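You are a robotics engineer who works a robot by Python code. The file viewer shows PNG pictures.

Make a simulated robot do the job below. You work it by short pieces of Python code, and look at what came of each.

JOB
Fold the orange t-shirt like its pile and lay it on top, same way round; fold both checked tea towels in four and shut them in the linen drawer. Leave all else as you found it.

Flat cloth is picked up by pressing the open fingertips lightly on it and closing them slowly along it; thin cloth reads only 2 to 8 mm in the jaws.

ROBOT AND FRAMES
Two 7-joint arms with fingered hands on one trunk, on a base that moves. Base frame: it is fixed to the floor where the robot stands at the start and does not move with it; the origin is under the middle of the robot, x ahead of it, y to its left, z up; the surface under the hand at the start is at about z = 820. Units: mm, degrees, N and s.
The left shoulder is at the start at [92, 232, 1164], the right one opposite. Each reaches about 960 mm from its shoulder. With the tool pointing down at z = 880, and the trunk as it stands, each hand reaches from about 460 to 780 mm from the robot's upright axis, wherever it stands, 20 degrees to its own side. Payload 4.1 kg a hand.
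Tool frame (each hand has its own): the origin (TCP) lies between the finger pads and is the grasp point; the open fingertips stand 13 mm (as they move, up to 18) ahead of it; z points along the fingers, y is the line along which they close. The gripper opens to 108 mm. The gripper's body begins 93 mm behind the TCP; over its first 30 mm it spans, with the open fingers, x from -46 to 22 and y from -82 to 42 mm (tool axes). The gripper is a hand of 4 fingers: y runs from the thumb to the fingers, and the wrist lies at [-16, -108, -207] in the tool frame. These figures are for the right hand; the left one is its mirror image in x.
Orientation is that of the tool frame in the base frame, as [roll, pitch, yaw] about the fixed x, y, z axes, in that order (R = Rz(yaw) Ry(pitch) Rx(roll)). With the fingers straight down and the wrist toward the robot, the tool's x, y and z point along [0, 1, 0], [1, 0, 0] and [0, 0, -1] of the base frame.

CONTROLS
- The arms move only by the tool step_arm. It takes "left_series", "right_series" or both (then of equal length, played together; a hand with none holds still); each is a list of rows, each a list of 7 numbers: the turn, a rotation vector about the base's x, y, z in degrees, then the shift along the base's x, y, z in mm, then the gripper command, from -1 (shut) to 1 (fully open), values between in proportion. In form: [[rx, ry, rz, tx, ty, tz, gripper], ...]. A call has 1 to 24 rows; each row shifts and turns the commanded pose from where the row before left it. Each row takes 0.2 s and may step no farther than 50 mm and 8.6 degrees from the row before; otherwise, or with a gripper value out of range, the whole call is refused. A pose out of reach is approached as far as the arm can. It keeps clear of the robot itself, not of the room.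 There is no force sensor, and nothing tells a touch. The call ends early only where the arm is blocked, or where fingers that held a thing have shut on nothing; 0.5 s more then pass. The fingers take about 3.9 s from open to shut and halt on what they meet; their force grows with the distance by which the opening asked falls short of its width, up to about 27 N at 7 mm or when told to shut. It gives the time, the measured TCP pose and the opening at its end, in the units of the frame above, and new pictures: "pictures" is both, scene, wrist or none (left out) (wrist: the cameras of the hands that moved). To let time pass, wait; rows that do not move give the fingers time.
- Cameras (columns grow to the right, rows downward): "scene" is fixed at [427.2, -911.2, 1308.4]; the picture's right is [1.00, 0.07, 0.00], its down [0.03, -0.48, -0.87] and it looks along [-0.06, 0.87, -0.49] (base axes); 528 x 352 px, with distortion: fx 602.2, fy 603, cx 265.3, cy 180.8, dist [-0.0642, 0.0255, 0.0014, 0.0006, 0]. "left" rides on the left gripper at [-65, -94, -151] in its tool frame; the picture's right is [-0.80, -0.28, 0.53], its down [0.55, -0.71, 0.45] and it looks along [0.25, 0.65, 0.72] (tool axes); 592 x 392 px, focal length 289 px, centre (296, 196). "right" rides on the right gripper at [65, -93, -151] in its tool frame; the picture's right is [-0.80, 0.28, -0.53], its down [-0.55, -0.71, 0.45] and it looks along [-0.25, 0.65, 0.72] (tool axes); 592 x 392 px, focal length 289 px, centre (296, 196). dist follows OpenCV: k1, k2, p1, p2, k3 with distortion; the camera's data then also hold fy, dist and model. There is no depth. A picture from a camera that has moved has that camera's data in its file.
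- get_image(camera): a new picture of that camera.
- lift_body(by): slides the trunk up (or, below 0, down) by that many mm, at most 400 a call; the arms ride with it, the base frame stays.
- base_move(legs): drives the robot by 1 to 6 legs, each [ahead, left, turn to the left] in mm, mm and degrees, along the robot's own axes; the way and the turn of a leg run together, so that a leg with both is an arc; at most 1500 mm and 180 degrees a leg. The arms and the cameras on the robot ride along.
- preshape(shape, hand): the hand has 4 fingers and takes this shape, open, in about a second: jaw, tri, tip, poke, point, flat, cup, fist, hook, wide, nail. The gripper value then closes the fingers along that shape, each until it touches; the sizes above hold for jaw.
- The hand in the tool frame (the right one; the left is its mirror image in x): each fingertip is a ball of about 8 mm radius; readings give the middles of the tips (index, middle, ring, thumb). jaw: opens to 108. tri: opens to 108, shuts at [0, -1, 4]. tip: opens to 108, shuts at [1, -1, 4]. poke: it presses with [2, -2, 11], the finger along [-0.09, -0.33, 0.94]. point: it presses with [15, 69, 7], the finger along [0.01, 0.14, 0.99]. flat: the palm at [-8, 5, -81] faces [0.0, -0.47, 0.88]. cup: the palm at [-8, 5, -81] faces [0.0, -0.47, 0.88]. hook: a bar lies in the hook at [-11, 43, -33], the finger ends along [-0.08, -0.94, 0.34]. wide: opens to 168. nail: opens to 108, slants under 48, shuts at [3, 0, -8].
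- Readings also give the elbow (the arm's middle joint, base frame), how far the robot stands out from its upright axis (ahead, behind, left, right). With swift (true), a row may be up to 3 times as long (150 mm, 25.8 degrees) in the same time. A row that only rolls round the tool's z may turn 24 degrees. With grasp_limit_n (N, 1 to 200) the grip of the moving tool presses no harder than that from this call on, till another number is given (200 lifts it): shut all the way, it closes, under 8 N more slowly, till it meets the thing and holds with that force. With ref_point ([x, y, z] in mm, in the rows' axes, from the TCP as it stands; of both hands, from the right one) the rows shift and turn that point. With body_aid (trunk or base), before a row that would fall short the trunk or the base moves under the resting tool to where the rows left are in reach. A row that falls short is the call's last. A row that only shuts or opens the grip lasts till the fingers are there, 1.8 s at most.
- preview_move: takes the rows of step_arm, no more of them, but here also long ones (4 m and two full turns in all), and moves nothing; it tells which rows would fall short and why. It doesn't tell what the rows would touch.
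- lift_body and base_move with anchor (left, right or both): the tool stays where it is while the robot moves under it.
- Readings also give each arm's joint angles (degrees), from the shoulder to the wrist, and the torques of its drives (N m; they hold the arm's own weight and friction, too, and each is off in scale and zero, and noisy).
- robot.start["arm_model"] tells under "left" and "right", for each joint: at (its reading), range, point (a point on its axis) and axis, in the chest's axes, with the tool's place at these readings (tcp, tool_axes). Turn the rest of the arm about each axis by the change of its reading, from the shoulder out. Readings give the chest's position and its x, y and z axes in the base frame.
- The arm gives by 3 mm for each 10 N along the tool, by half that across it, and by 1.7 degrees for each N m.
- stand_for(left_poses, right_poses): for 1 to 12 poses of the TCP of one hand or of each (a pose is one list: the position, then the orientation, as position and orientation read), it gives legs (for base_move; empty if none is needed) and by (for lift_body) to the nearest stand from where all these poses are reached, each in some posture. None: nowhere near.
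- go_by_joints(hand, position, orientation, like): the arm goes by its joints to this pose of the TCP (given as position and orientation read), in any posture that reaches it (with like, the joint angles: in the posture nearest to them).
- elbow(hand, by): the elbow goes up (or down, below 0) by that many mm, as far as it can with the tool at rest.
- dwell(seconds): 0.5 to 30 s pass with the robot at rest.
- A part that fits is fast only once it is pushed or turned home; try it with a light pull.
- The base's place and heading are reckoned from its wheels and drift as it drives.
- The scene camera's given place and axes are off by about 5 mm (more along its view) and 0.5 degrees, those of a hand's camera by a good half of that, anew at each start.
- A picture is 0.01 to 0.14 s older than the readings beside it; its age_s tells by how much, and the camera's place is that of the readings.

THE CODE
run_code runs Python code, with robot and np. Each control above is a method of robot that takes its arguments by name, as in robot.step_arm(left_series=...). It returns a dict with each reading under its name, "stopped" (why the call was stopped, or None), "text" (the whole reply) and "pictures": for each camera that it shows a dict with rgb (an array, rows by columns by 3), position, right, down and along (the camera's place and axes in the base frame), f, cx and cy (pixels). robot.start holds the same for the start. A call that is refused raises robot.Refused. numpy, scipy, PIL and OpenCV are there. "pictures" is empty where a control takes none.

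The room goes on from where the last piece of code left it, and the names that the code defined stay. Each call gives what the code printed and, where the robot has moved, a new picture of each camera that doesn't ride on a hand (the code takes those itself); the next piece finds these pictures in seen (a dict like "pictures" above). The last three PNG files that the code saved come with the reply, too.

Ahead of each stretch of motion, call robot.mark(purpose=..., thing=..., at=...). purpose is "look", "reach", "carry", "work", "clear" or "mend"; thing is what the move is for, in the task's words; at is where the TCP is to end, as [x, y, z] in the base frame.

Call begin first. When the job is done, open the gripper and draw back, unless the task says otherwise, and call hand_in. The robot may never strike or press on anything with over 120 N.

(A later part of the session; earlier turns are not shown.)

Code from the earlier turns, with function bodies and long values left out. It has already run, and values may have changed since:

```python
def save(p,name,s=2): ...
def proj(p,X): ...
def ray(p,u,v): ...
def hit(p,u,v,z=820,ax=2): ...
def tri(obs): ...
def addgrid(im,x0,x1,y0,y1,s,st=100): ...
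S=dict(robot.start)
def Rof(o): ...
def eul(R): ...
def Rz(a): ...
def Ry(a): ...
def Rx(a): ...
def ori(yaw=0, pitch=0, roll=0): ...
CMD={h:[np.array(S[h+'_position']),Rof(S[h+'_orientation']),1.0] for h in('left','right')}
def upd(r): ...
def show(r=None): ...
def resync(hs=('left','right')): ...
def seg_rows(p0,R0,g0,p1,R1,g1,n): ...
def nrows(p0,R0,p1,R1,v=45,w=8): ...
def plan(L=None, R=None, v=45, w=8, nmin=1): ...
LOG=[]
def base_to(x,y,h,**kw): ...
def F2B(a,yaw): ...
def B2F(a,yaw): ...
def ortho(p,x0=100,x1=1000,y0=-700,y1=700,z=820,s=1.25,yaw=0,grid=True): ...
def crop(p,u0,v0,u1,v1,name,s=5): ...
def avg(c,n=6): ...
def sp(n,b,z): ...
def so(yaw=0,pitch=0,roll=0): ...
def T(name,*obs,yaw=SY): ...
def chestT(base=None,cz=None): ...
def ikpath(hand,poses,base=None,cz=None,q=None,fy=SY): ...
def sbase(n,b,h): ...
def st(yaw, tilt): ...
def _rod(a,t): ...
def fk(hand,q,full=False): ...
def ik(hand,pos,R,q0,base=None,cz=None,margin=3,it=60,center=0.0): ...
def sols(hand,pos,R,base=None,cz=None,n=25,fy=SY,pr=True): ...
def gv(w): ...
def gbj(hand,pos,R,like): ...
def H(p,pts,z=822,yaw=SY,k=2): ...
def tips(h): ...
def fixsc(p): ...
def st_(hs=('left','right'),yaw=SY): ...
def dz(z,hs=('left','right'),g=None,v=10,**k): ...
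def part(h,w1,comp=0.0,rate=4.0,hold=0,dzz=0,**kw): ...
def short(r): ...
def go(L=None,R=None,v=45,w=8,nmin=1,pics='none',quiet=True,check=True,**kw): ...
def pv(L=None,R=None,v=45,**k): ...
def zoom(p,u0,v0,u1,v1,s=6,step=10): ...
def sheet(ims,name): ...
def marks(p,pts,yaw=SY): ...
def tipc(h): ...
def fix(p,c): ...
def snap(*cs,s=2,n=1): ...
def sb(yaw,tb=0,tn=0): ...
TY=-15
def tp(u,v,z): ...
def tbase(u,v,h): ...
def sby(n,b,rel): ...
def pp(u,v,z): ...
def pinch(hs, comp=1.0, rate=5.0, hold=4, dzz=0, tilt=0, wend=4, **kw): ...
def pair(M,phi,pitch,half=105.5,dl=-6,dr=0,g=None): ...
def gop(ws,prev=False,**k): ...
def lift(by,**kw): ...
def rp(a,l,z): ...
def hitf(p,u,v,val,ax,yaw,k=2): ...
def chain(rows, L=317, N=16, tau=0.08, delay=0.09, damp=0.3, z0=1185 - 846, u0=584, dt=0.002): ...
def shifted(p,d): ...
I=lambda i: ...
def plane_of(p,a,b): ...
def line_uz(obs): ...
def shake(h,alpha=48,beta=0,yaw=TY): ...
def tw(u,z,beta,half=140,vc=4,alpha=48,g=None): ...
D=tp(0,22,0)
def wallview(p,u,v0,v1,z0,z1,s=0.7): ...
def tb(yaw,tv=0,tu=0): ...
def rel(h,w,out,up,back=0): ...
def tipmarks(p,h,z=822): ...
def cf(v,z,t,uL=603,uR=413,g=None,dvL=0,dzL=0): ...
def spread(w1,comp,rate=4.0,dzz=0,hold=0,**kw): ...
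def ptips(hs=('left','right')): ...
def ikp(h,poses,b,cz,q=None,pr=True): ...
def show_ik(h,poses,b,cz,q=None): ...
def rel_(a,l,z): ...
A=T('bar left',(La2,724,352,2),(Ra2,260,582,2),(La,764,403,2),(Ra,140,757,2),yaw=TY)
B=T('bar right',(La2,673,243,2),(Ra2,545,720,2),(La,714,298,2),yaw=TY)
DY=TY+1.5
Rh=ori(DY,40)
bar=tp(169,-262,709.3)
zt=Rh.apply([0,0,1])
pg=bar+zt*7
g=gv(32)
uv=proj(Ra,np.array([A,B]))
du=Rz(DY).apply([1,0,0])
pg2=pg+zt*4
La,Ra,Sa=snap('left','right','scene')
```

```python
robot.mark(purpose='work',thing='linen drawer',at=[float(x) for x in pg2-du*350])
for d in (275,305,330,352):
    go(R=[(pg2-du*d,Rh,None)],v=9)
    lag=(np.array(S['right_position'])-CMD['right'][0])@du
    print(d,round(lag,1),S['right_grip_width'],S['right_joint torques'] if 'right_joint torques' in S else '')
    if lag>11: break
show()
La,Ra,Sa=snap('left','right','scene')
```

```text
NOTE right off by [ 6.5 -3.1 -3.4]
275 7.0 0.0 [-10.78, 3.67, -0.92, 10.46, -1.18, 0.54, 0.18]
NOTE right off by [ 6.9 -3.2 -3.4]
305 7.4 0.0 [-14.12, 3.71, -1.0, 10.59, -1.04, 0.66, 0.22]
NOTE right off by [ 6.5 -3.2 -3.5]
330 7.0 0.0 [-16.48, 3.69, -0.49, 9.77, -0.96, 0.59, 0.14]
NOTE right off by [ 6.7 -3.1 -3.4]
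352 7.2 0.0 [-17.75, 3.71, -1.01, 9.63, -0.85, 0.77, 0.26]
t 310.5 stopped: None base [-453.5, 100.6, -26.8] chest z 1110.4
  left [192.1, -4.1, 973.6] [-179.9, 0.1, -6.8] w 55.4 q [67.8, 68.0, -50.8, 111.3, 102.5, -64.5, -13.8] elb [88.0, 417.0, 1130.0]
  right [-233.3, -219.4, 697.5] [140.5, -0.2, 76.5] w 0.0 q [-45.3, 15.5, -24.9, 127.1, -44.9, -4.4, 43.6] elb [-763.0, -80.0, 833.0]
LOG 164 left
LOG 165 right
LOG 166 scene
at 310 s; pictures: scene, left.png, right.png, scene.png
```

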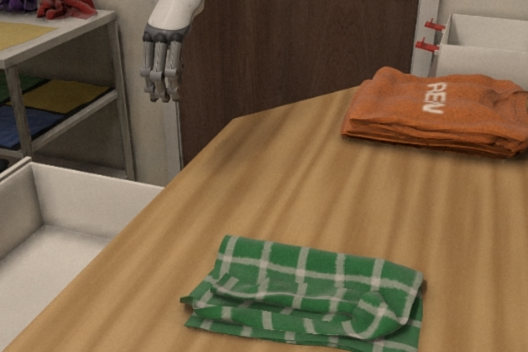

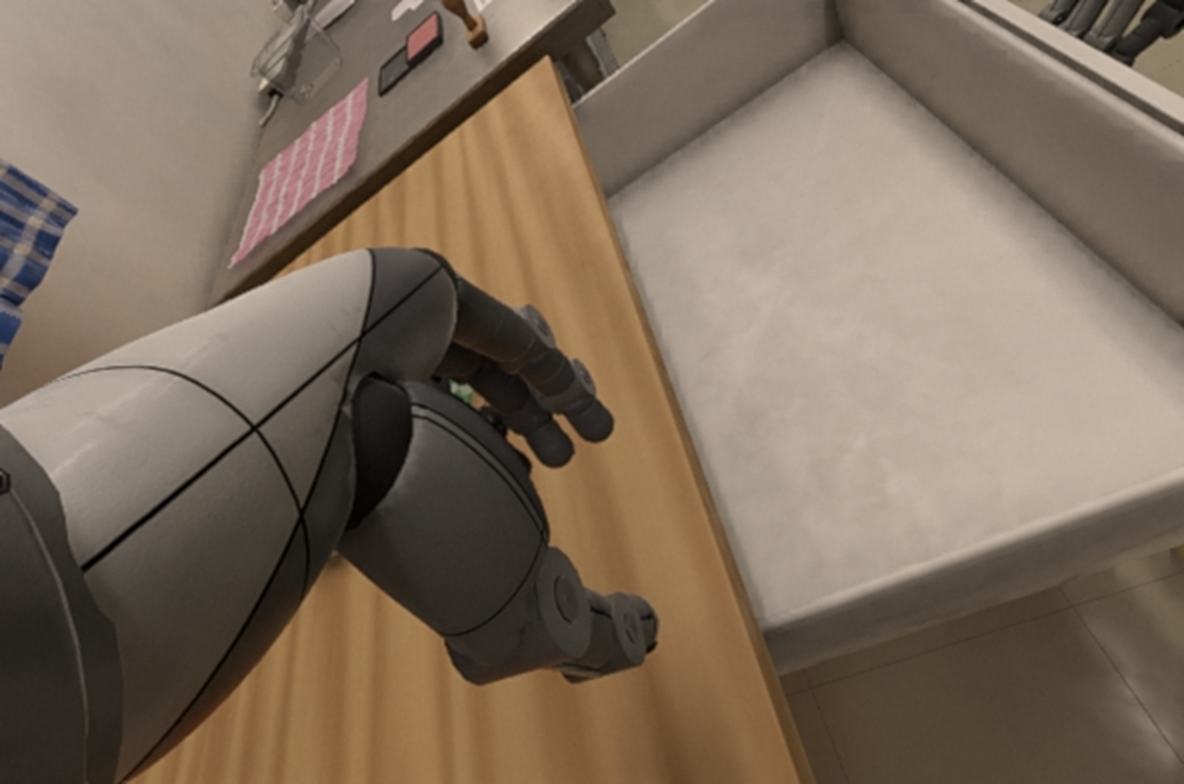

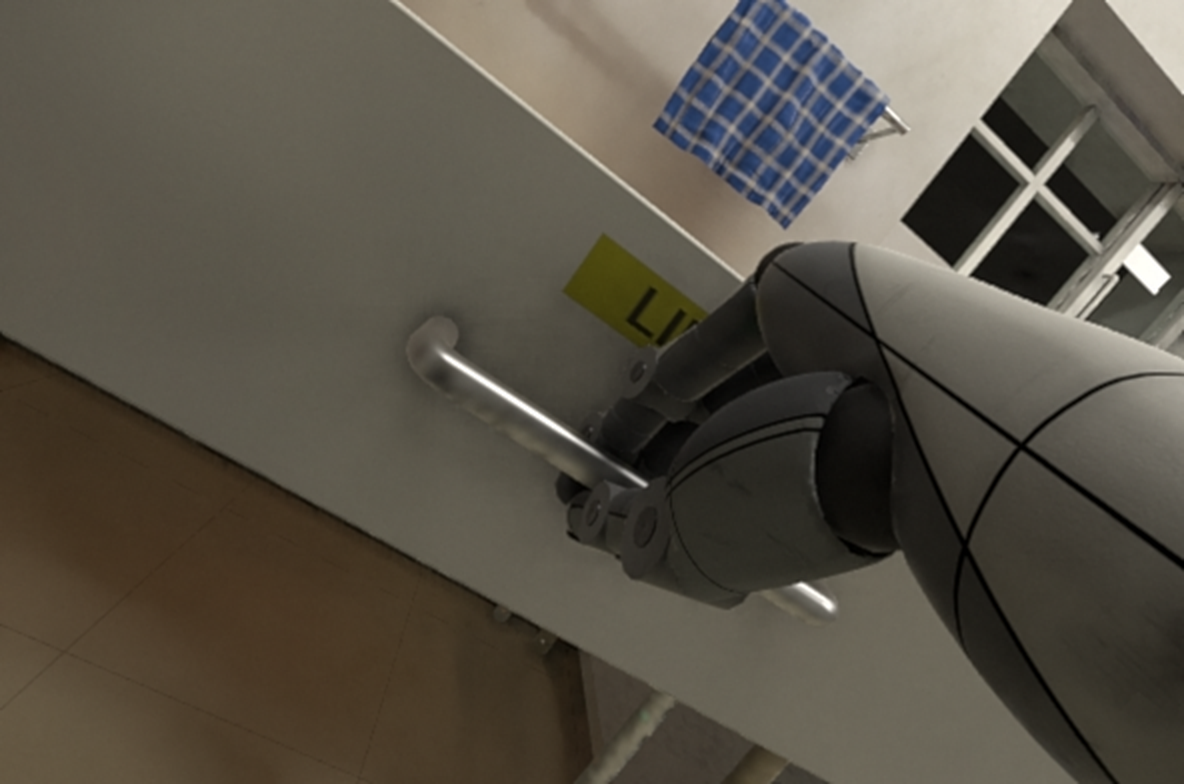

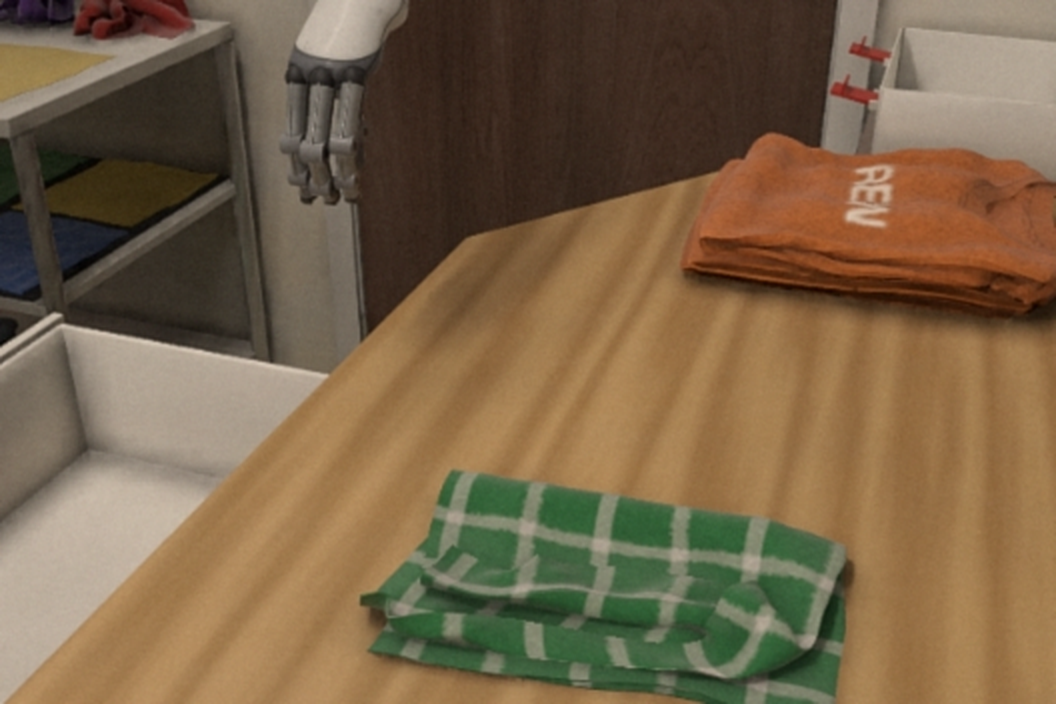

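```python
La0=shifted(I(161),-du*112); La1=I(164)
T('floor corner right',(La0,760,98,2),(La1,843,42,2),yaw=DY)
S0=shifted(I(163),-du*112+D); S1=shifted(I(166),D)
T('floor corner left',(S0,184,472,2),(S1,88,449,2),yaw=DY)
T('top corner left',(S0,161,344,2),(S1,63,325,2),yaw=DY)
T('top corner left2',(S0,161,344,2),(La0,1168,470,2),yaw=DY)
for z in (640,650,660):
    print(z);H(La1,[(843,42),(610,200),(1184,325),(1000,175)],z=z,yaw=DY);H(S1,[(88,449),(220,478)],z=z,yaw=DY)
print('rim');H(La1,[(768,620),(1184,468),(575,103),(712,0),(1184,140),(960,0),(1184,100)],z=775,yaw=DY)
print('table');H(La1,[(813,780),(690,440),(600,190)],z=820,yaw=DY)
print('handle',B2F(pg2-du*345,DY))
```

```text
floor corner right [-252.5 -546.1  635.9] frame [-118.  -589.9  635.9] [array([0.1, 0.1]), array([-0.1, -0.1])]
floor corner left [-93.4  69.  649.5] frame [-106.9   45.3  649.5] [array([ 0.2, -0.9]), array([-0.3,  0.8])]
top corner left [-108.8  101.8  771.6] frame [-129.6   73.6  771.6] [array([ 0.1, -0.7]), array([-0.2,  0.6])]
top corner left2 [-97.2  69.3 788.9] frame [-110.7   44.7  788.9] [array([-1.4, -0.4]), array([-1.9,  2.3])]
640
[(-116, -583), (227, -585), (-120, -77), (-117, -275)]
[(-119, 60), (37, 56)]
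650
[(-111, -569), (225, -570), (-115, -73), (-112, -267)]
[(-108, 47), (45, 44)]
660
[(-107, -554), (222, -556), (-110, -69), (-107, -259)]
[(-97, 35), (54, 32)]
rim
[(195, 42), (-11, 42), (193, -603), (2, -599), (-126, -120), (-129, -343), (-144, -146)]
table
[(191, 119), (190, -61), (190, -343)]
handle [-175.84560883 -266.33412341  700.87351113]
at 310 s; pictures: none, as the robot has not moved
```

```python
TY0=TY; TY=DY
_shake=shake
def shake(h,alpha=48,beta=0,yaw=None): return _shake(h,alpha,beta,TY if yaw is None else yaw)
print('base',B2F([*S['robot x, y, heading'][:2],0],TY),S['robot x, y, heading'][2]-TY)
# green spine in the new frame, from the earlier pictures of this stand
T('spine near',(I(154),283,368,2),(I(156),362,247,2),(I(153),352,612,2),yaw=TY)
H(I(154),[(474,487)],z=822,yaw=TY)
print(B2F(F2B([363,-108,0],TY0),TY),B2F(F2B([628,-98,0],TY0),TY),B2F(F2B([381,-287,0],TY0),TY))
p0=np.array(S['right_position']); print(B2F(p0,TY))
g=gv(32)
Rw=[(p0-zt*3,Rh,g),(p0-zt*50,Rh,g),(tp(-170,-275,870),ori(TY,30),gv(42)),(tp(0,-240,950),tb(20,0,10),gv(42)),(tp(120,-150,940),tb(55),gv(42)),(tp(200,-50,915),tb(89,2.5),gv(42))]
pv(R=Rw)
show_ik('right',[(w[0],w[1]) for w in Rw],S['robot x, y, heading'],1110)
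```

```text
base [-464.4543625    -8.04705852    0.        ] -13.3
spine near [ 558.4 -231.1  790.4] frame [596.9 -94.4 790.4] [array([ 17.6, -15.7]), array([4.2, 5.6]), array([21.9, 10.6])]
[(374, -294)]
[ 360.04849855 -117.46522333    0.        ] [ 625.21945915 -114.40554138    0.        ] [ 373.35665665 -296.87506957    0.        ]
[-175.6359896  -267.80076392  697.5       ]
right hand would fall short: row 5, 6, 7, 8, 9, 10, 11, 12 (row 5: joint 4 at its end (1 is at the shoulder); short by 17.0 mm and 1.0 degrees; another posture of the arm reaches the last pose; with body_aid the robot looks for a place from which the rows are in reach)
  right [-178, -268, 700] [-46, 16, -25, 128, -45, -5, 44] 0.0 0.0 [-724, -257, 830]
  right [-208, -268, 736] [-51, 19, -26, 135, -46, -6, 44] 0.0 0.0 [-754, -261, 862]
  right [-170, -275, 870] [-39, 49, -18, 141, -66, -12, 97] 40.7 19.0 [-703, -470, 906]
  right [0, -240, 950] [126, 66, -144, 141, 6, -33, 116] 10.7 1.6 [-255, -521, 1350]
  right [120, -150, 940] [122, 44, -137, 105, 11, 12, 102] 0.0 0.0 [-148, -415, 1344]
  right [200, -50, 915] [109, 23, -129, 65, 10, 49, 85] 0.0 0.0 [-63, -320, 1239]
at 310 s; pictures: scene
```

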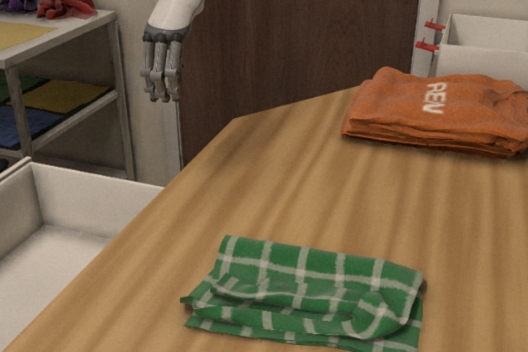

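```python
qL=[68,29,-60,43,104,-61,-59]; qR=[59,17,-58,81,81,-66,-38]
for bu,bv,hd,cz in ((-250,-80,-14,1221),(-250,-80,-20,1221),(-250,-80,-14,1190),(-250,-40,-20,1190)):
    b=tbase(bu,bv,TY+hd); print('base',bu,bv,hd,cz)
    show_ik('left',[(tp(590,-130,833),tb(-86,0)),(tp(590,-160,1020),tb(-86,0))],b,cz,qL)
    show_ik('right',[(tp(392,-130,833),tb(89,0))],b,cz,qR)
for bu,bv,hd,cz in ((-480,-120,-14,1221),(-480,-120,-14,1190)):
    b=tbase(bu,bv,TY+hd); print('lay base',bu,bv,hd,cz)
    show_ik('left',[(tp(125,-270,1020),tb(-86,0)),(tp(125,-270,810),tb(-86,0)),(tp(125,-140,672),tb(-86,-15))],b,cz,qL)
    show_ik('right',[(tp(-70,-270,1020),tb(89,0)),(tp(-70,-270,810),tb(89,0)),(tp(-70,-140,672),tb(89,-15))],b,cz,qR)
```

```text
base -250 -80 -14 1221
  left [590, -130, 833] [74, 15, -42, 12, 93, -67, -74] 13.8 0.4 [259, 25, 1145]
  left [590, -160, 1020] [91, 15, -43, 6, 94, -78, -68] 0.1 0.0 [259, -9, 1258]
  right [392, -130, 833] [62, 15, -57, 72, 85, -67, -47] 0.1 0.0 [116, -421, 1060]
base -250 -80 -20 1221
  left [590, -130, 833] [67, 33, -58, 39, 105, -61, -60] 0.1 0.0 [288, 99, 1126]
  left [590, -160, 1020] [78, 42, -59, 54, 106, -69, -43] 0.0 0.0 [303, 124, 1220]
  right [392, -130, 833] [66, 6, -58, 62, 87, -68, -52] 0.0 0.0 [102, -395, 1073]
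base -250 -80 -14 1190
  left [590, -130, 833] [74, 19, -42, 21, 91, -69, -68] 2.9 0.6 [265, 48, 1116]
  left [590, -160, 1020] [93, 16, -41, 6, 92, -80, -66] 0.1 0.0 [258, -7, 1244]
  right [392, -130, 833] [64, 16, -56, 75, 86, -69, -44] 0.1 0.0 [120, -429, 1041]
base -250 -40 -20 1190
  left [590, -130, 833] [70, 31, -59, 39, 104, -61, -56] 0.2 0.0 [291, 116, 1111]
  left [590, -160, 1020] [83, 37, -60, 47, 106, -71, -43] 0.0 0.0 [302, 123, 1208]
  right [392, -130, 833] [67, 11, -56, 67, 90, -71, -52] 0.3 0.0 [99, -392, 1053]
lay base -480 -120 -14 1221
  left [125, -270, 1020] [78, 47, -70, 109, 85, -53, 6] 0.0 0.0 [43, 171, 1224]
  left [125, -270, 810] [63, 38, -81, 98, 69, -39, 2] 0.0 0.0 [25, 153, 1106]
  left [125, -140, 672] [44, 46, -74, 87, 106, -22, -54] 0.0 0.0 [-41, 246, 1033]
  right [-70, -270, 1020] [55, 48, -42, 136, 94, -76, -12] 0.0 0.0 [-220, -658, 1113]
  right [-70, -270, 810] [37, 42, -57, 125, 71, -66, -28] 0.1 0.0 [-284, -634, 998]
  right [-70, -140, 672] [37, 16, -76, 102, 45, -70, -18] 0.0 0.0 [-236, -481, 925]
lay base -480 -120 -14 1190
  left [125, -270, 1020] [81, 48, -68, 109, 88, -55, 6] 0.0 0.0 [43, 170, 1210]
  left [125, -270, 810] [65, 40, -80, 100, 70, -41, 4] 0.0 0.0 [30, 158, 1092]
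  left [125, -140, 672] [50, 50, -81, 93, 108, -17, -50] 0.1 0.0 [-23, 253, 1041]
  right [-70, -270, 1020] [58, 49, -40, 136, 98, -77, -10] 0.0 0.0 [-211, -658, 1100]
  right [-70, -270, 810] [38, 43, -55, 128, 73, -69, -25] 0.2 0.0 [-277, -639, 979]
  right [-70, -140, 672] [39, 17, -75, 106, 47, -73, -15] 0.0 0.0 [-225, -489, 905]
at 310 s; pictures: none, as the robot has not moved
```

```python
robot.mark(purpose='clear',thing='linen drawer handle',at=[float(x) for x in p0-zt*55+[0,0,100]])
go(R=[(p0-zt*3,Rh,g),(p0-zt*55,Rh,g)],v=[5,18],nmin=[6,1])
lift(100); show()
g=gv(42)
Rw=[(tp(-170,-285,865),ori(TY,36),g),(tp(-40,-260,915),tb(15,0,20),g),(tp(90,-170,925),tb(55),g),(tp(180,-10,905),tb(95,2.5),g)]
Lw=[(tp(215,55,1055),tb(-72),g),(tp(270,60,1020),tb(-75),g),(tp(325,50,975),tb(-78),g),(tp(375,25,915),tb(-80,-2.5),g)]
pv(L=Lw,R=Rw)
print(B2F(S['right_position'],TY))
```

```text
t 315.8 stopped: None base [-453.5, 100.6, -26.8] chest z 1210.5
  left [191.2, -4.0, 1073.4] [-179.9, 0.1, -6.9] w 55.4 q [67.7, 67.8, -50.9, 110.9, 102.4, -64.6, -13.9] elb [89.0, 416.0, 1229.0]
  right [-266.1, -212.2, 838.6] [140.2, -0.2, 76.3] w 32.3 q [-51.5, 18.7, -25.2, 134.6, -46.4, -5.2, 45.2] elb [-797.0, -76.0, 968.0]
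right hand would fall short: row 4 (row 4: joint 4 at its end (1 is at the shoulder); short by 19.0 mm and 3.0 degrees; another posture of the arm reaches the last pose; with body_aid the robot looks for a place from which the rows are in reach)
[-209.21052961 -268.45670843  838.6       ]
at 316 s; pictures: scene
```

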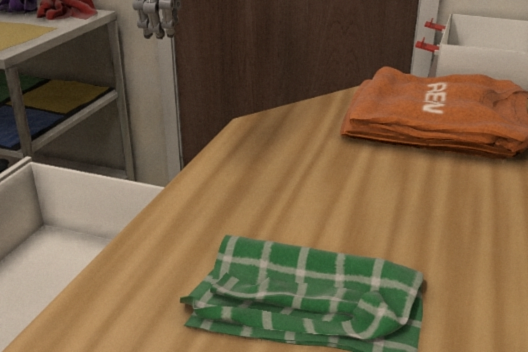

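```python
Rw=[(tp(-60,-265,845),ori(TY,40),g),(tp(50,-235,870),tb(15,0,28),g),(tp(130,-130,905),tb(55,0,8),g),(tp(180,-10,905),tb(95,2.5),g)]
r=pv(L=Lw,R=Rw)
show_ik('right',[(w[0],w[1]) for w in Rw],S['robot x, y, heading'],1210)
if 'every row is in reach' in r['text']:
    robot.mark(purpose='reach',thing='green checked tea towel',at=[float(x) for x in tp(392,-135,835)])
    go(L=Lw,R=Rw,v=40,w=8.4); show()
```

```text
every row is in reach
  right [-60, -265, 845] [-20, 25, -35, 130, -39, -32, 48] 0.2 0.0 [-592, -368, 866]
  right [50, -235, 870] [13, 35, -47, 128, -9, -57, 39] 0.2 0.0 [-387, -475, 894]
  right [130, -130, 905] [55, 38, -61, 113, 52, -58, 12] 0.2 0.0 [-166, -488, 1057]
  right [180, -10, 905] [75, 17, -65, 72, 102, -64, -48] 0.0 0.0 [-62, -339, 1131]
t 320.6 stopped: None base [-453.5, 100.6, -26.8] chest z 1210.9
  left [372.0, -64.1, 915.2] [177.7, 0.5, -3.4] w 43.3 q [68.2, 39.9, -52.8, 53.5, 101.7, -64.9, -49.5] elb [111.0, 250.0, 1149.0]
  right [172.9, -51.6, 904.5] [177.5, 0.2, 171.9] w 40.9 q [70.8, 15.0, -58.2, 73.4, 94.9, -68.6, -46.4] elb [-147.0, -310.0, 1108.0]
at 321 s; pictures: scene
```

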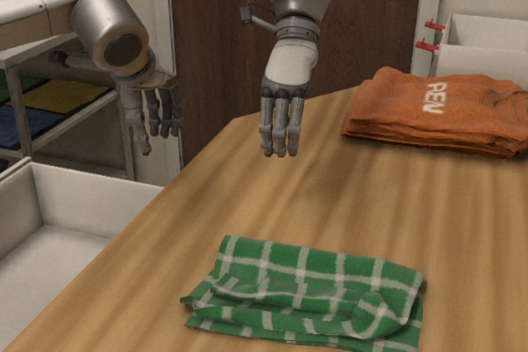

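```python
La,Ra=snap('left','right')
ims=[]
for i,(c,p) in enumerate(LOG):
    pass
sheet([zoom(I(135),0,0,140,352,3),zoom(I(102),0,100,140,352,3),zoom(I(123),0,0,140,352,3)],'z.png')
```

```text
LOG 167 left
LOG 168 right
at 321 s; pictures: left.png, right.png, z.png
```

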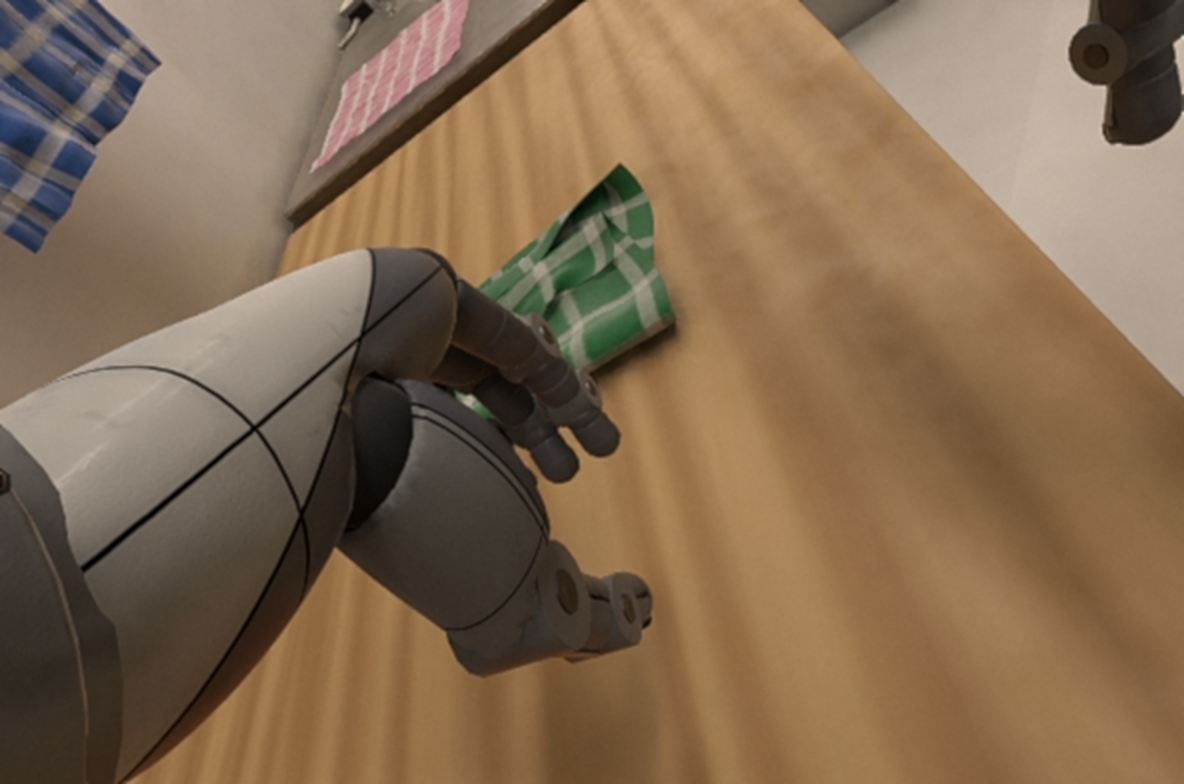

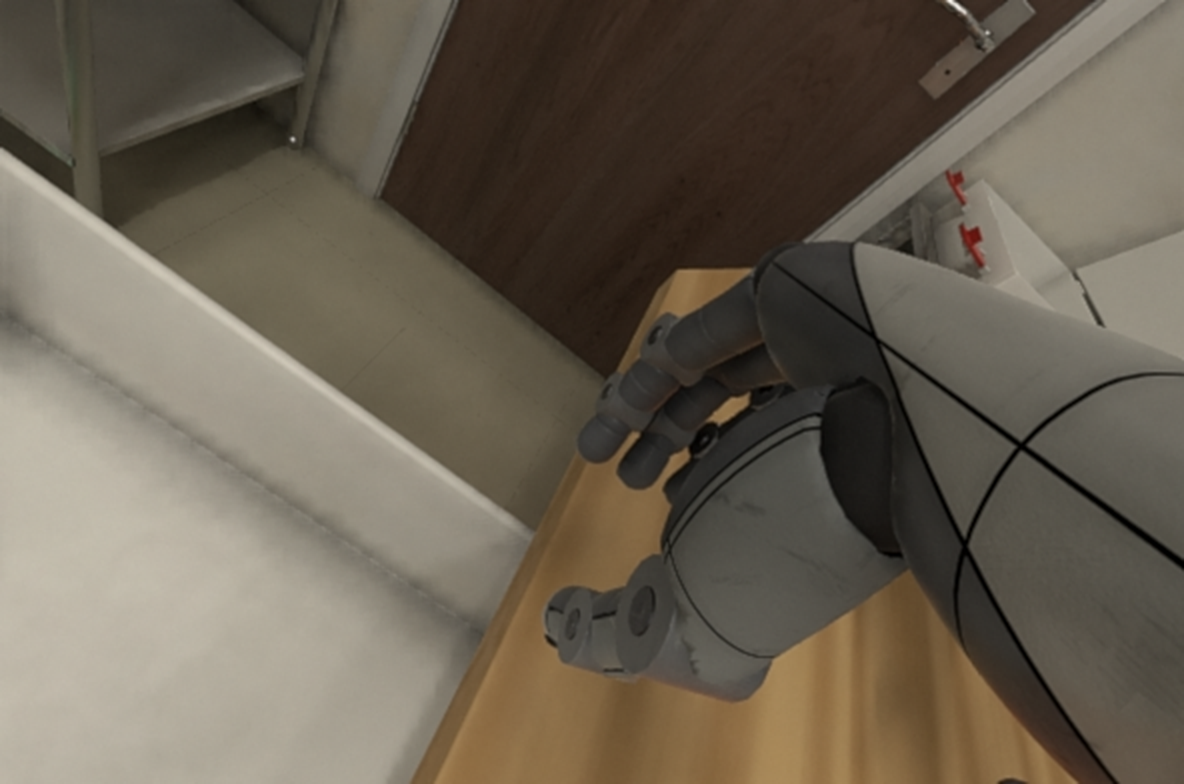

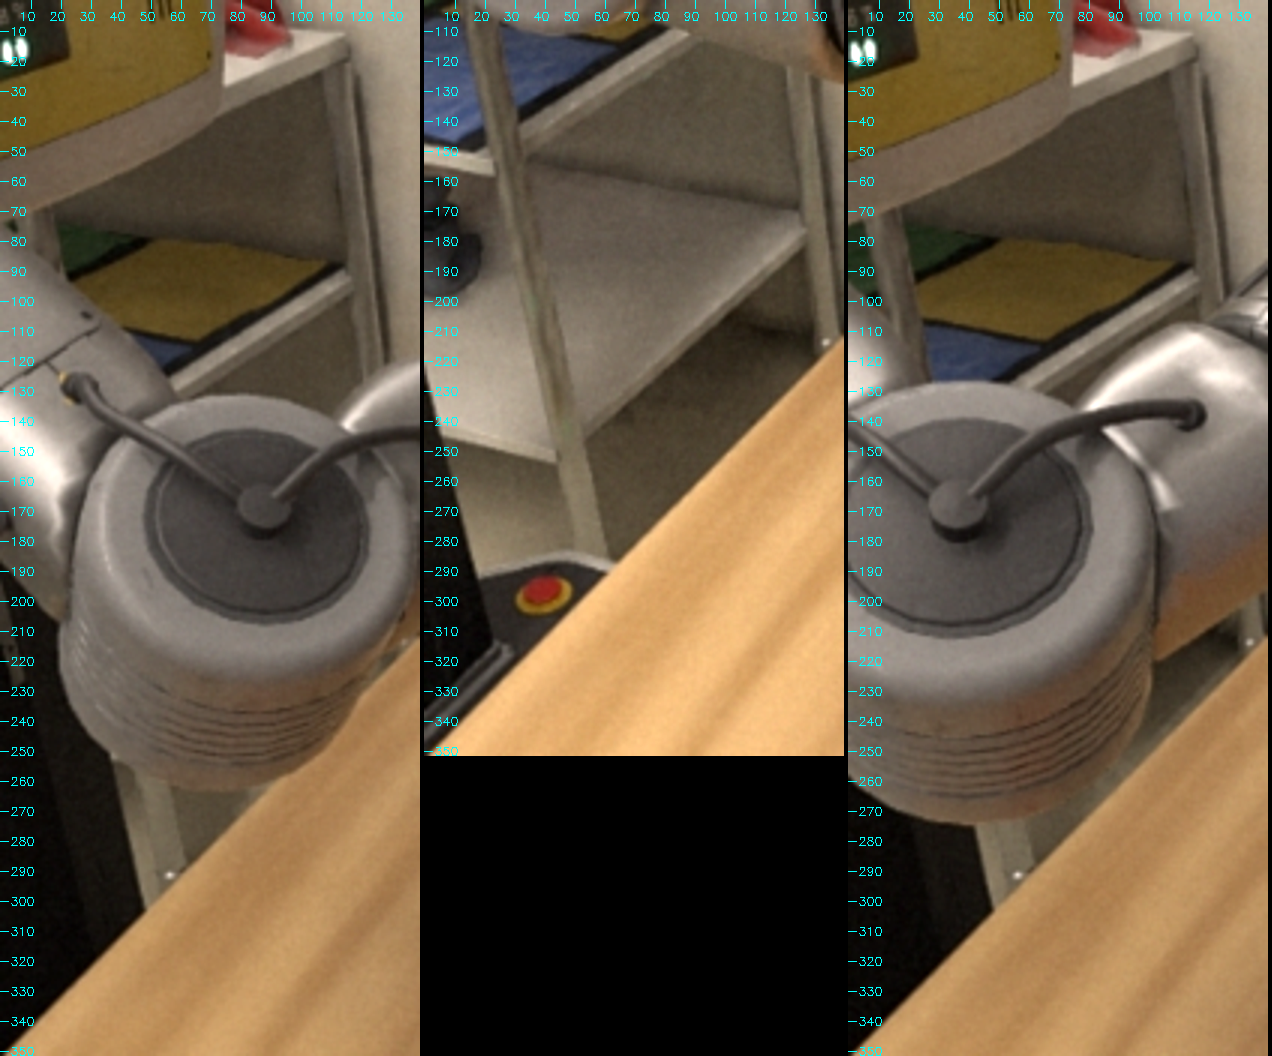

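```python
def colline(p,px,base):
    o=p['position']-np.array([base[0],base[1],0]); d=ray(p,*px)
    o=Rz(-base[2]).apply(o); d=Rz(-base[2]).apply(d); return o[:2],d[:2]/np.linalg.norm(d[:2])
o1,d1=colline(shifted(I(135),D),(43,275),(-109.7,-42.9,-15.1))
o2,d2=colline(shifted(I(102),D),(12,270),(-252.0,66.9,-15.0))
for v in (0,40,80,120): print(v,(o1+d1*(v-o1[1])/d1[1]).round(),(o2+d2*(v-o2[1])/d2[1]).round())
```

```text
0 [67.  0.] [85.  0.]
40 [27. 40.] [40. 40.]
80 [-13.  80.] [-4. 80.]
120 [-53. 120.] [-48. 120.]
at 321 s; pictures: none, as the robot has not moved
```

```python
base_to(*tbase(-252,-80,TY-20))
print(B2F(S['left_position'],TY),B2F(S['right_position'],TY))
La,Ra,Sa=snap('left','right','scene')
sheet([ortho(La,330,680,-330,-40,832,0.5,TY),ortho(Ra,330,680,-330,-40,832,0.5,TY)],'z.png')
```

```text
leg [224.3  -8.1  -6.7]
t 323.1 stopped: None base [-262.5, -20.1, -33.8] chest z 1210.9
  left [537.3, -281.4, 914.6] [177.6, 0.5, -10.3] w 43.3 q [68.1, 39.9, -52.7, 53.6, 101.8, -64.8, -49.5] elb [315.0, 63.0, 1149.0]
  right [341.3, -245.2, 903.9] [177.4, 0.2, 164.9] w 40.9 q [70.8, 15.0, -58.2, 73.4, 94.9, -68.6, -46.5] elb [-8.0, -463.0, 1108.0]
[ 588.14588362 -148.1947016   914.6       ] [ 389.11065705 -158.7502018   903.9       ]
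LOG 169 left
LOG 170 right
LOG 171 scene
at 323 s; pictures: scene, right.png, scene.png, z.png
```

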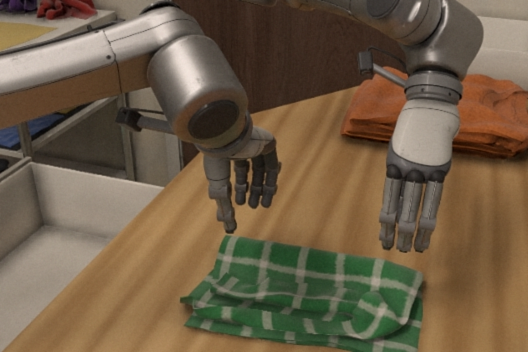

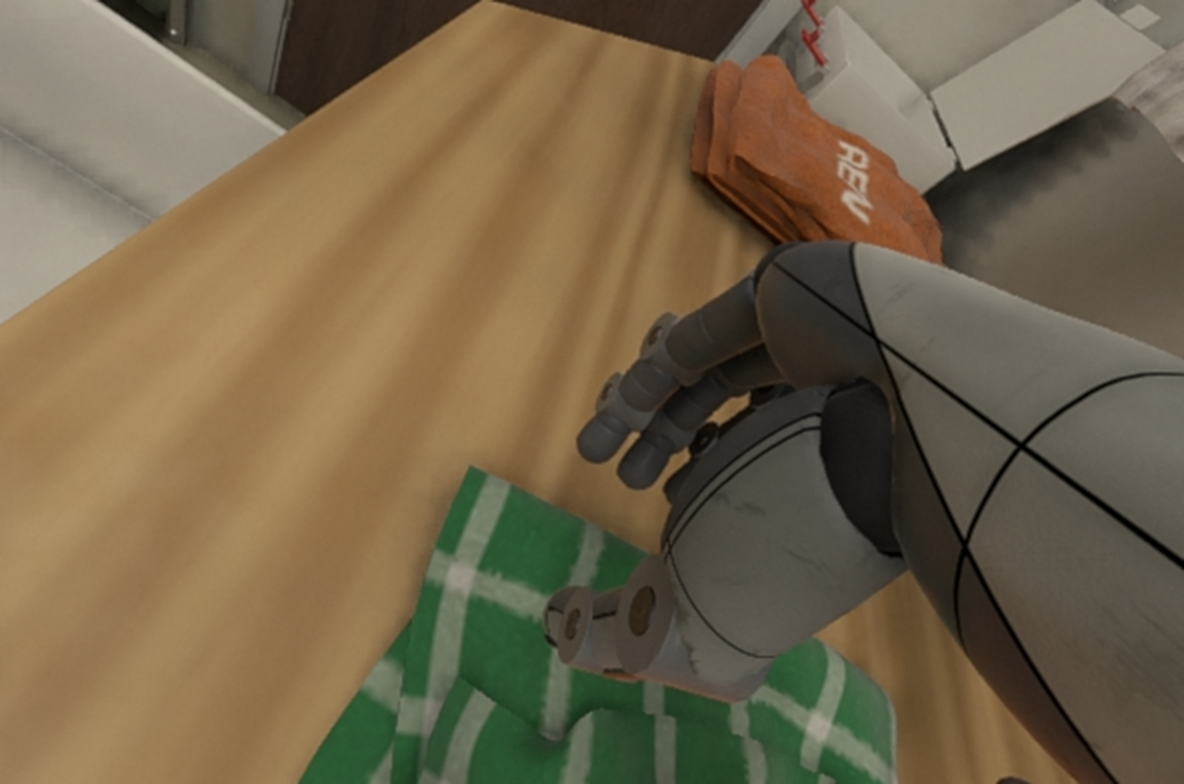

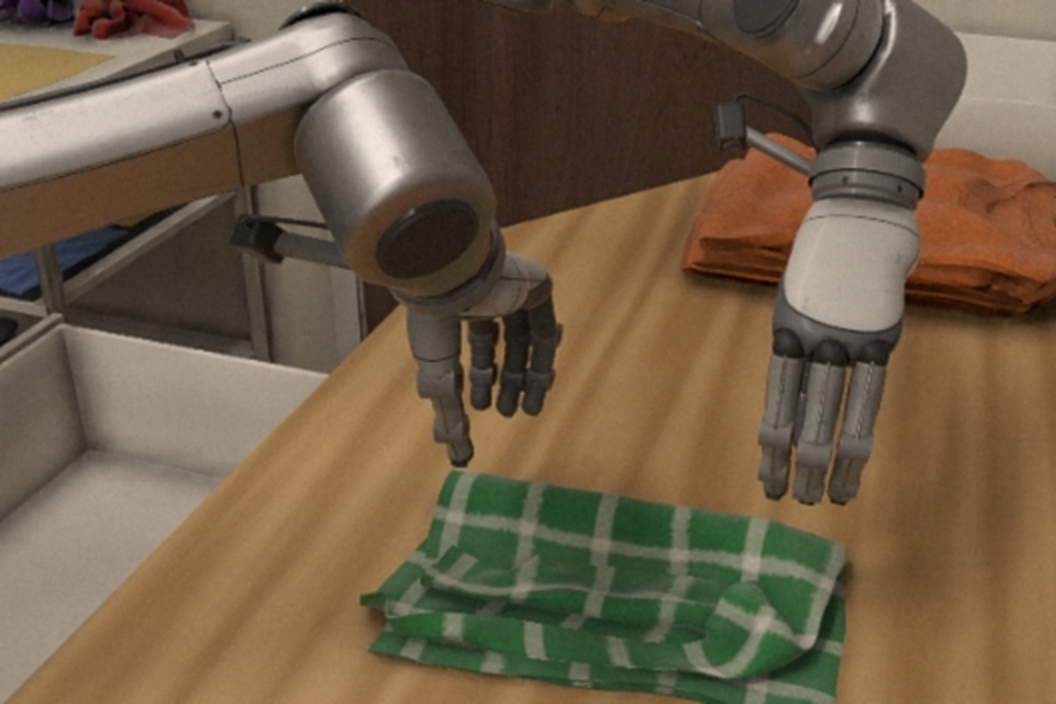

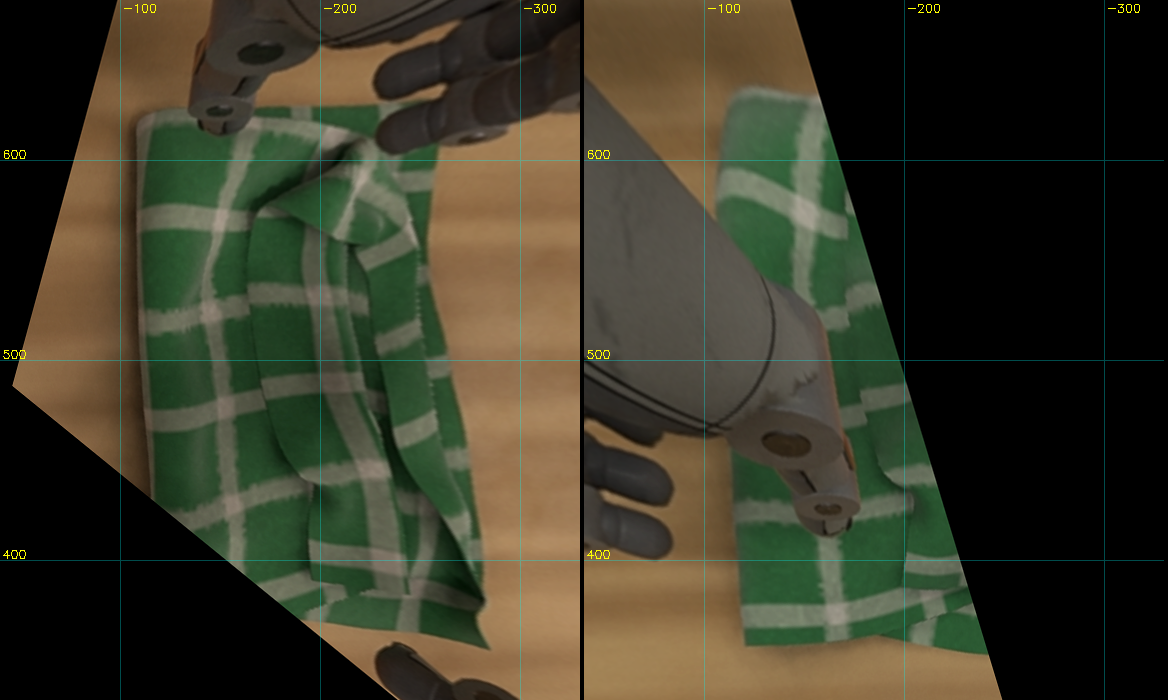

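```python
go(L=[(tp(588,-124,865),tb(-87,-3.5),gv(41)),(tp(588,-124,834.7),None,None)],R=[(tp(392,-136,865),tb(92,-1.2),gv(42)),(tp(392,-136,834.4),None,None)],v=[22,8])
ptips()
La,Ra=snap('left','right')
```

```text
left 42.0 [[578.2, -152.9, 833.0], [598.0, -152.7, 832.3], [614.4, -151.6, 835.7], [586.9, -96.2, 831.5]]
right 42.2 [[381.4, -107.1, 830.3], [400.3, -107.0, 830.5], [417.5, -106.7, 834.1], [394.8, -165.1, 832.9]]
LOG 172 left
LOG 173 right
at 326 s; pictures: scene, left.png, right.png
```

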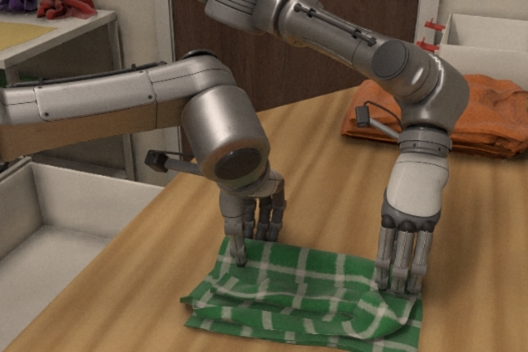

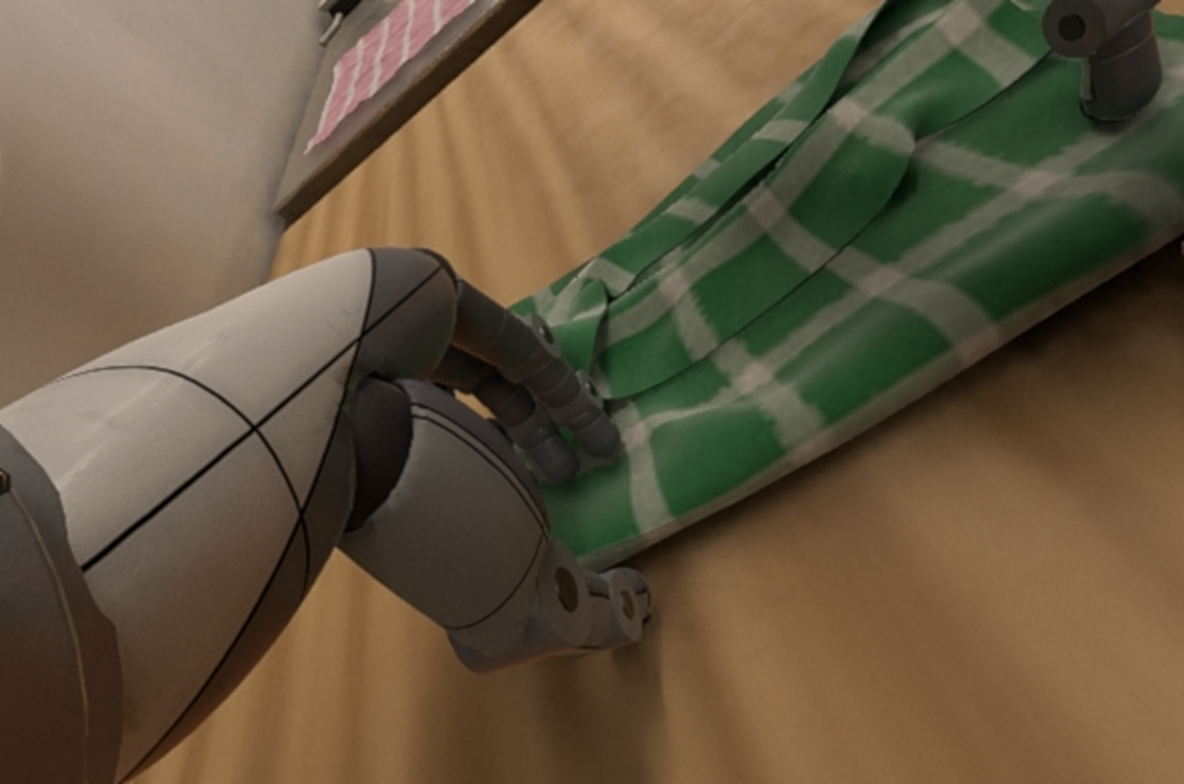

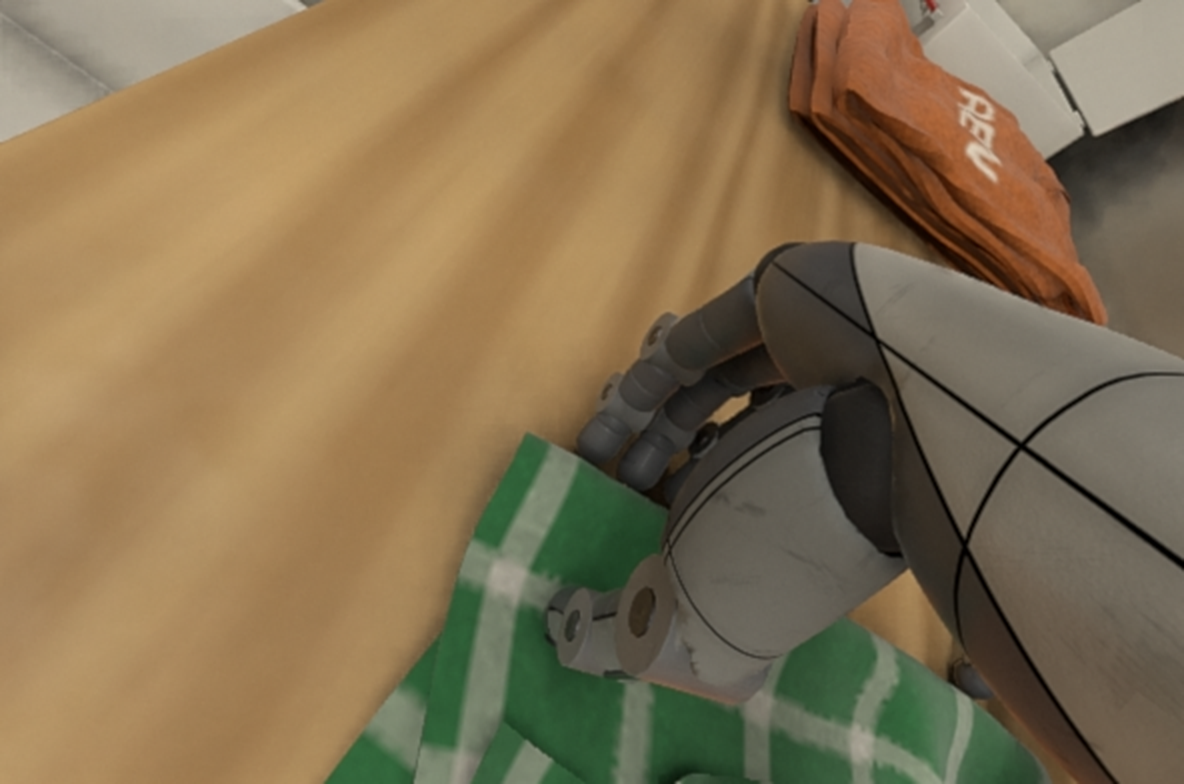

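```python
pinch(['left','right'],comp={'left':0.85,'right':-0.85},rate=3.5,hold=3,dzz=-0.5,grasp_limit_n=14)
ptips()
robot.mark(purpose='carry',thing='green checked tea towel',at=[float(x) for x in tp(-70,-140,672)])
go(L=[(tp(588,-155,868),tb(-87,0),None)],R=[(tp(392,-165,868),tb(91,0),None)],v=12)
print(S['left_grip_width'],S['right_grip_width'])
La,Ra,Sa=snap('left','right','scene')
```

```text
left 12.1 [[580.2, -150.4, 834.6], [597.8, -152.7, 834.1], [615.4, -148.7, 836.5], [584.6, -134.2, 834.8]]
right 10.1 [[383.6, -140.2, 830.9], [400.7, -138.8, 830.4], [418.6, -141.8, 834.0], [390.0, -156.5, 834.0]]
8.4 8.1
LOG 174 left
LOG 175 right
LOG 176 scene
at 331 s; pictures: scene, left.png, right.png, scene.png
```

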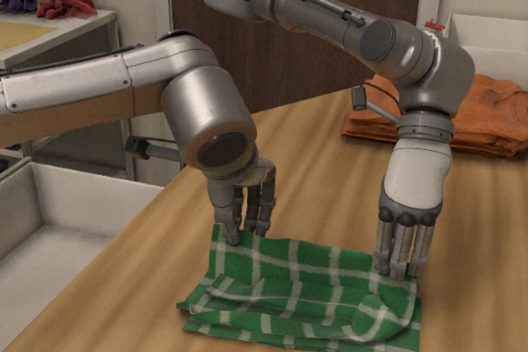

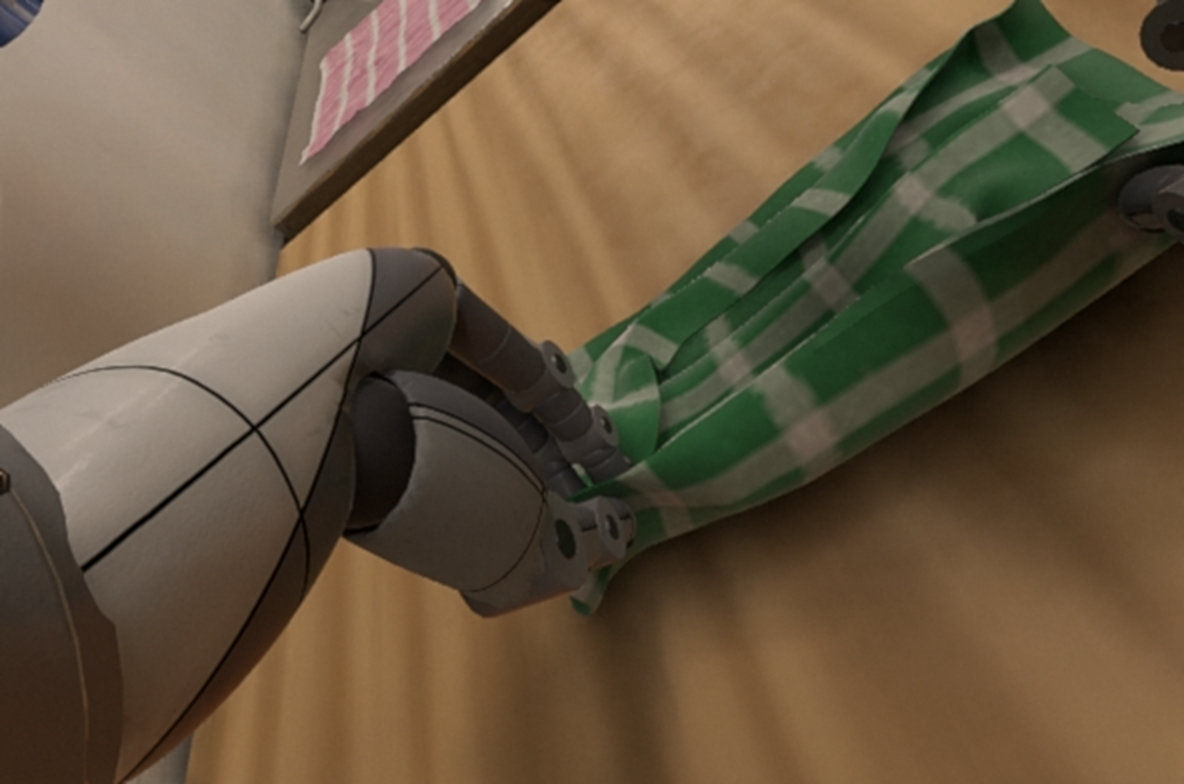

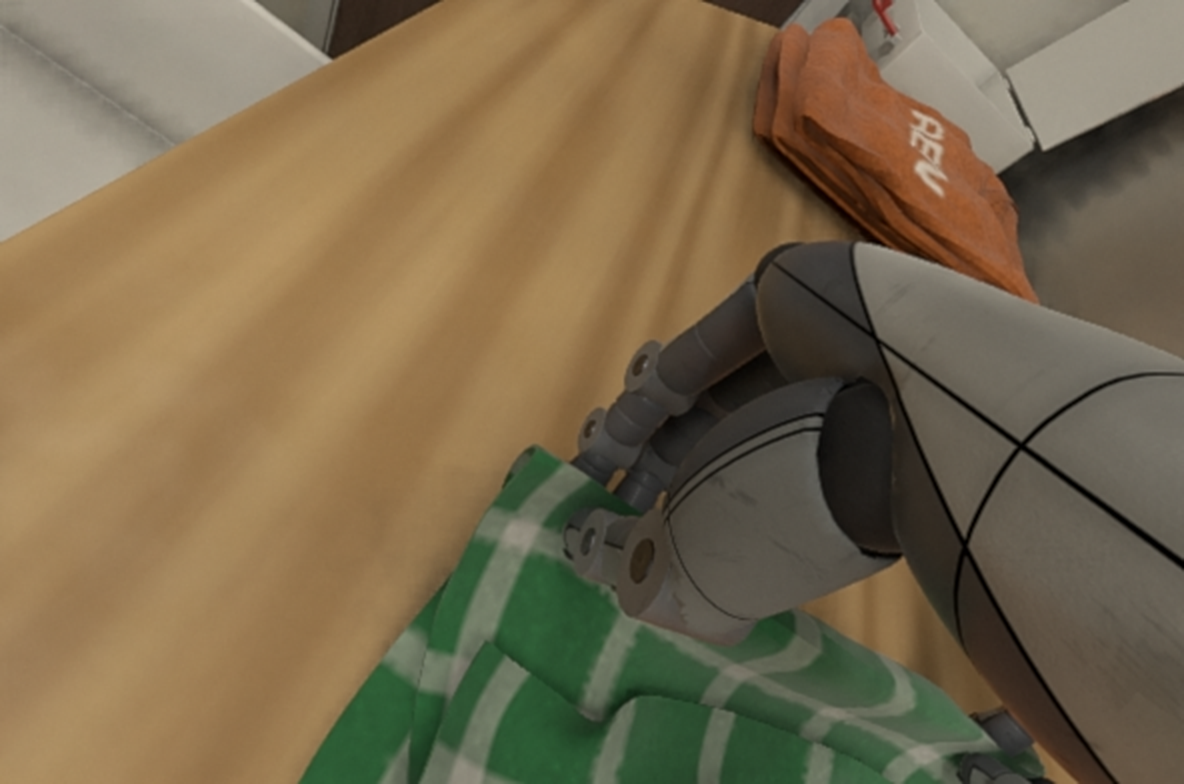

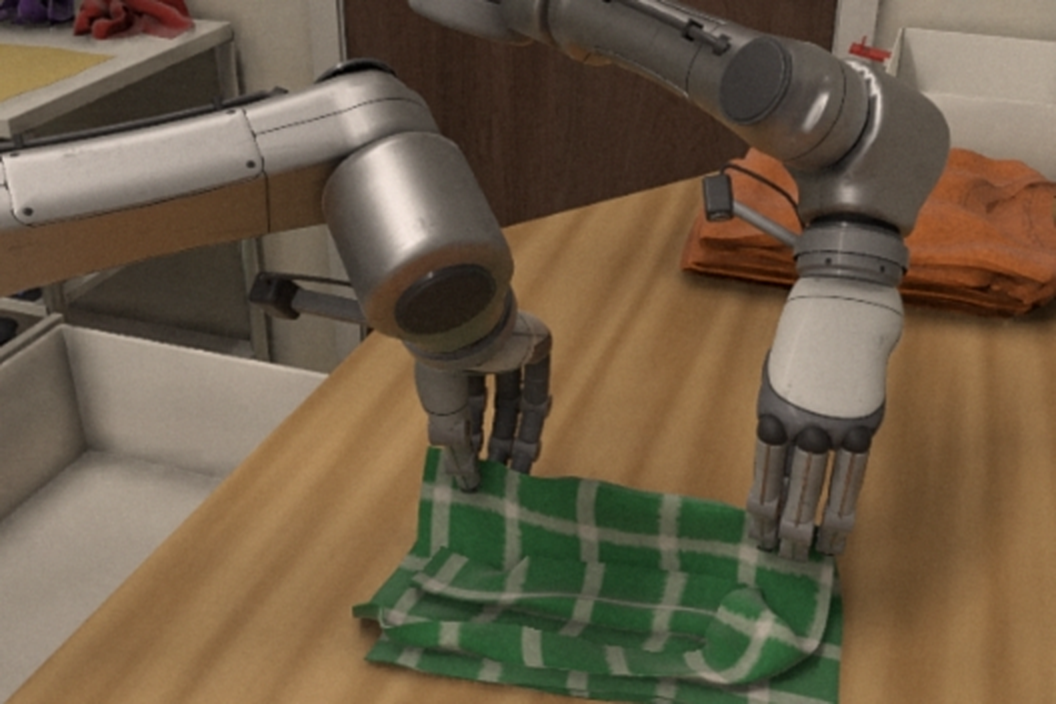

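```python
go(L=[(tp(580,-185,930),None,None),(tp(560,-205,1025),tb(-88,0),None)],R=[(tp(384,-190,930),None,None),(tp(363,-208,1025),tb(90,0),None)],v=[20,24])
print(S['left_grip_width'],S['right_grip_width'])
La,Ra,Sa=snap('left','right','scene')
```

```text
6.6 8.1
LOG 177 left
LOG 178 right
LOG 179 scene
at 334 s; pictures: scene, left.png, right.png, scene.png
```

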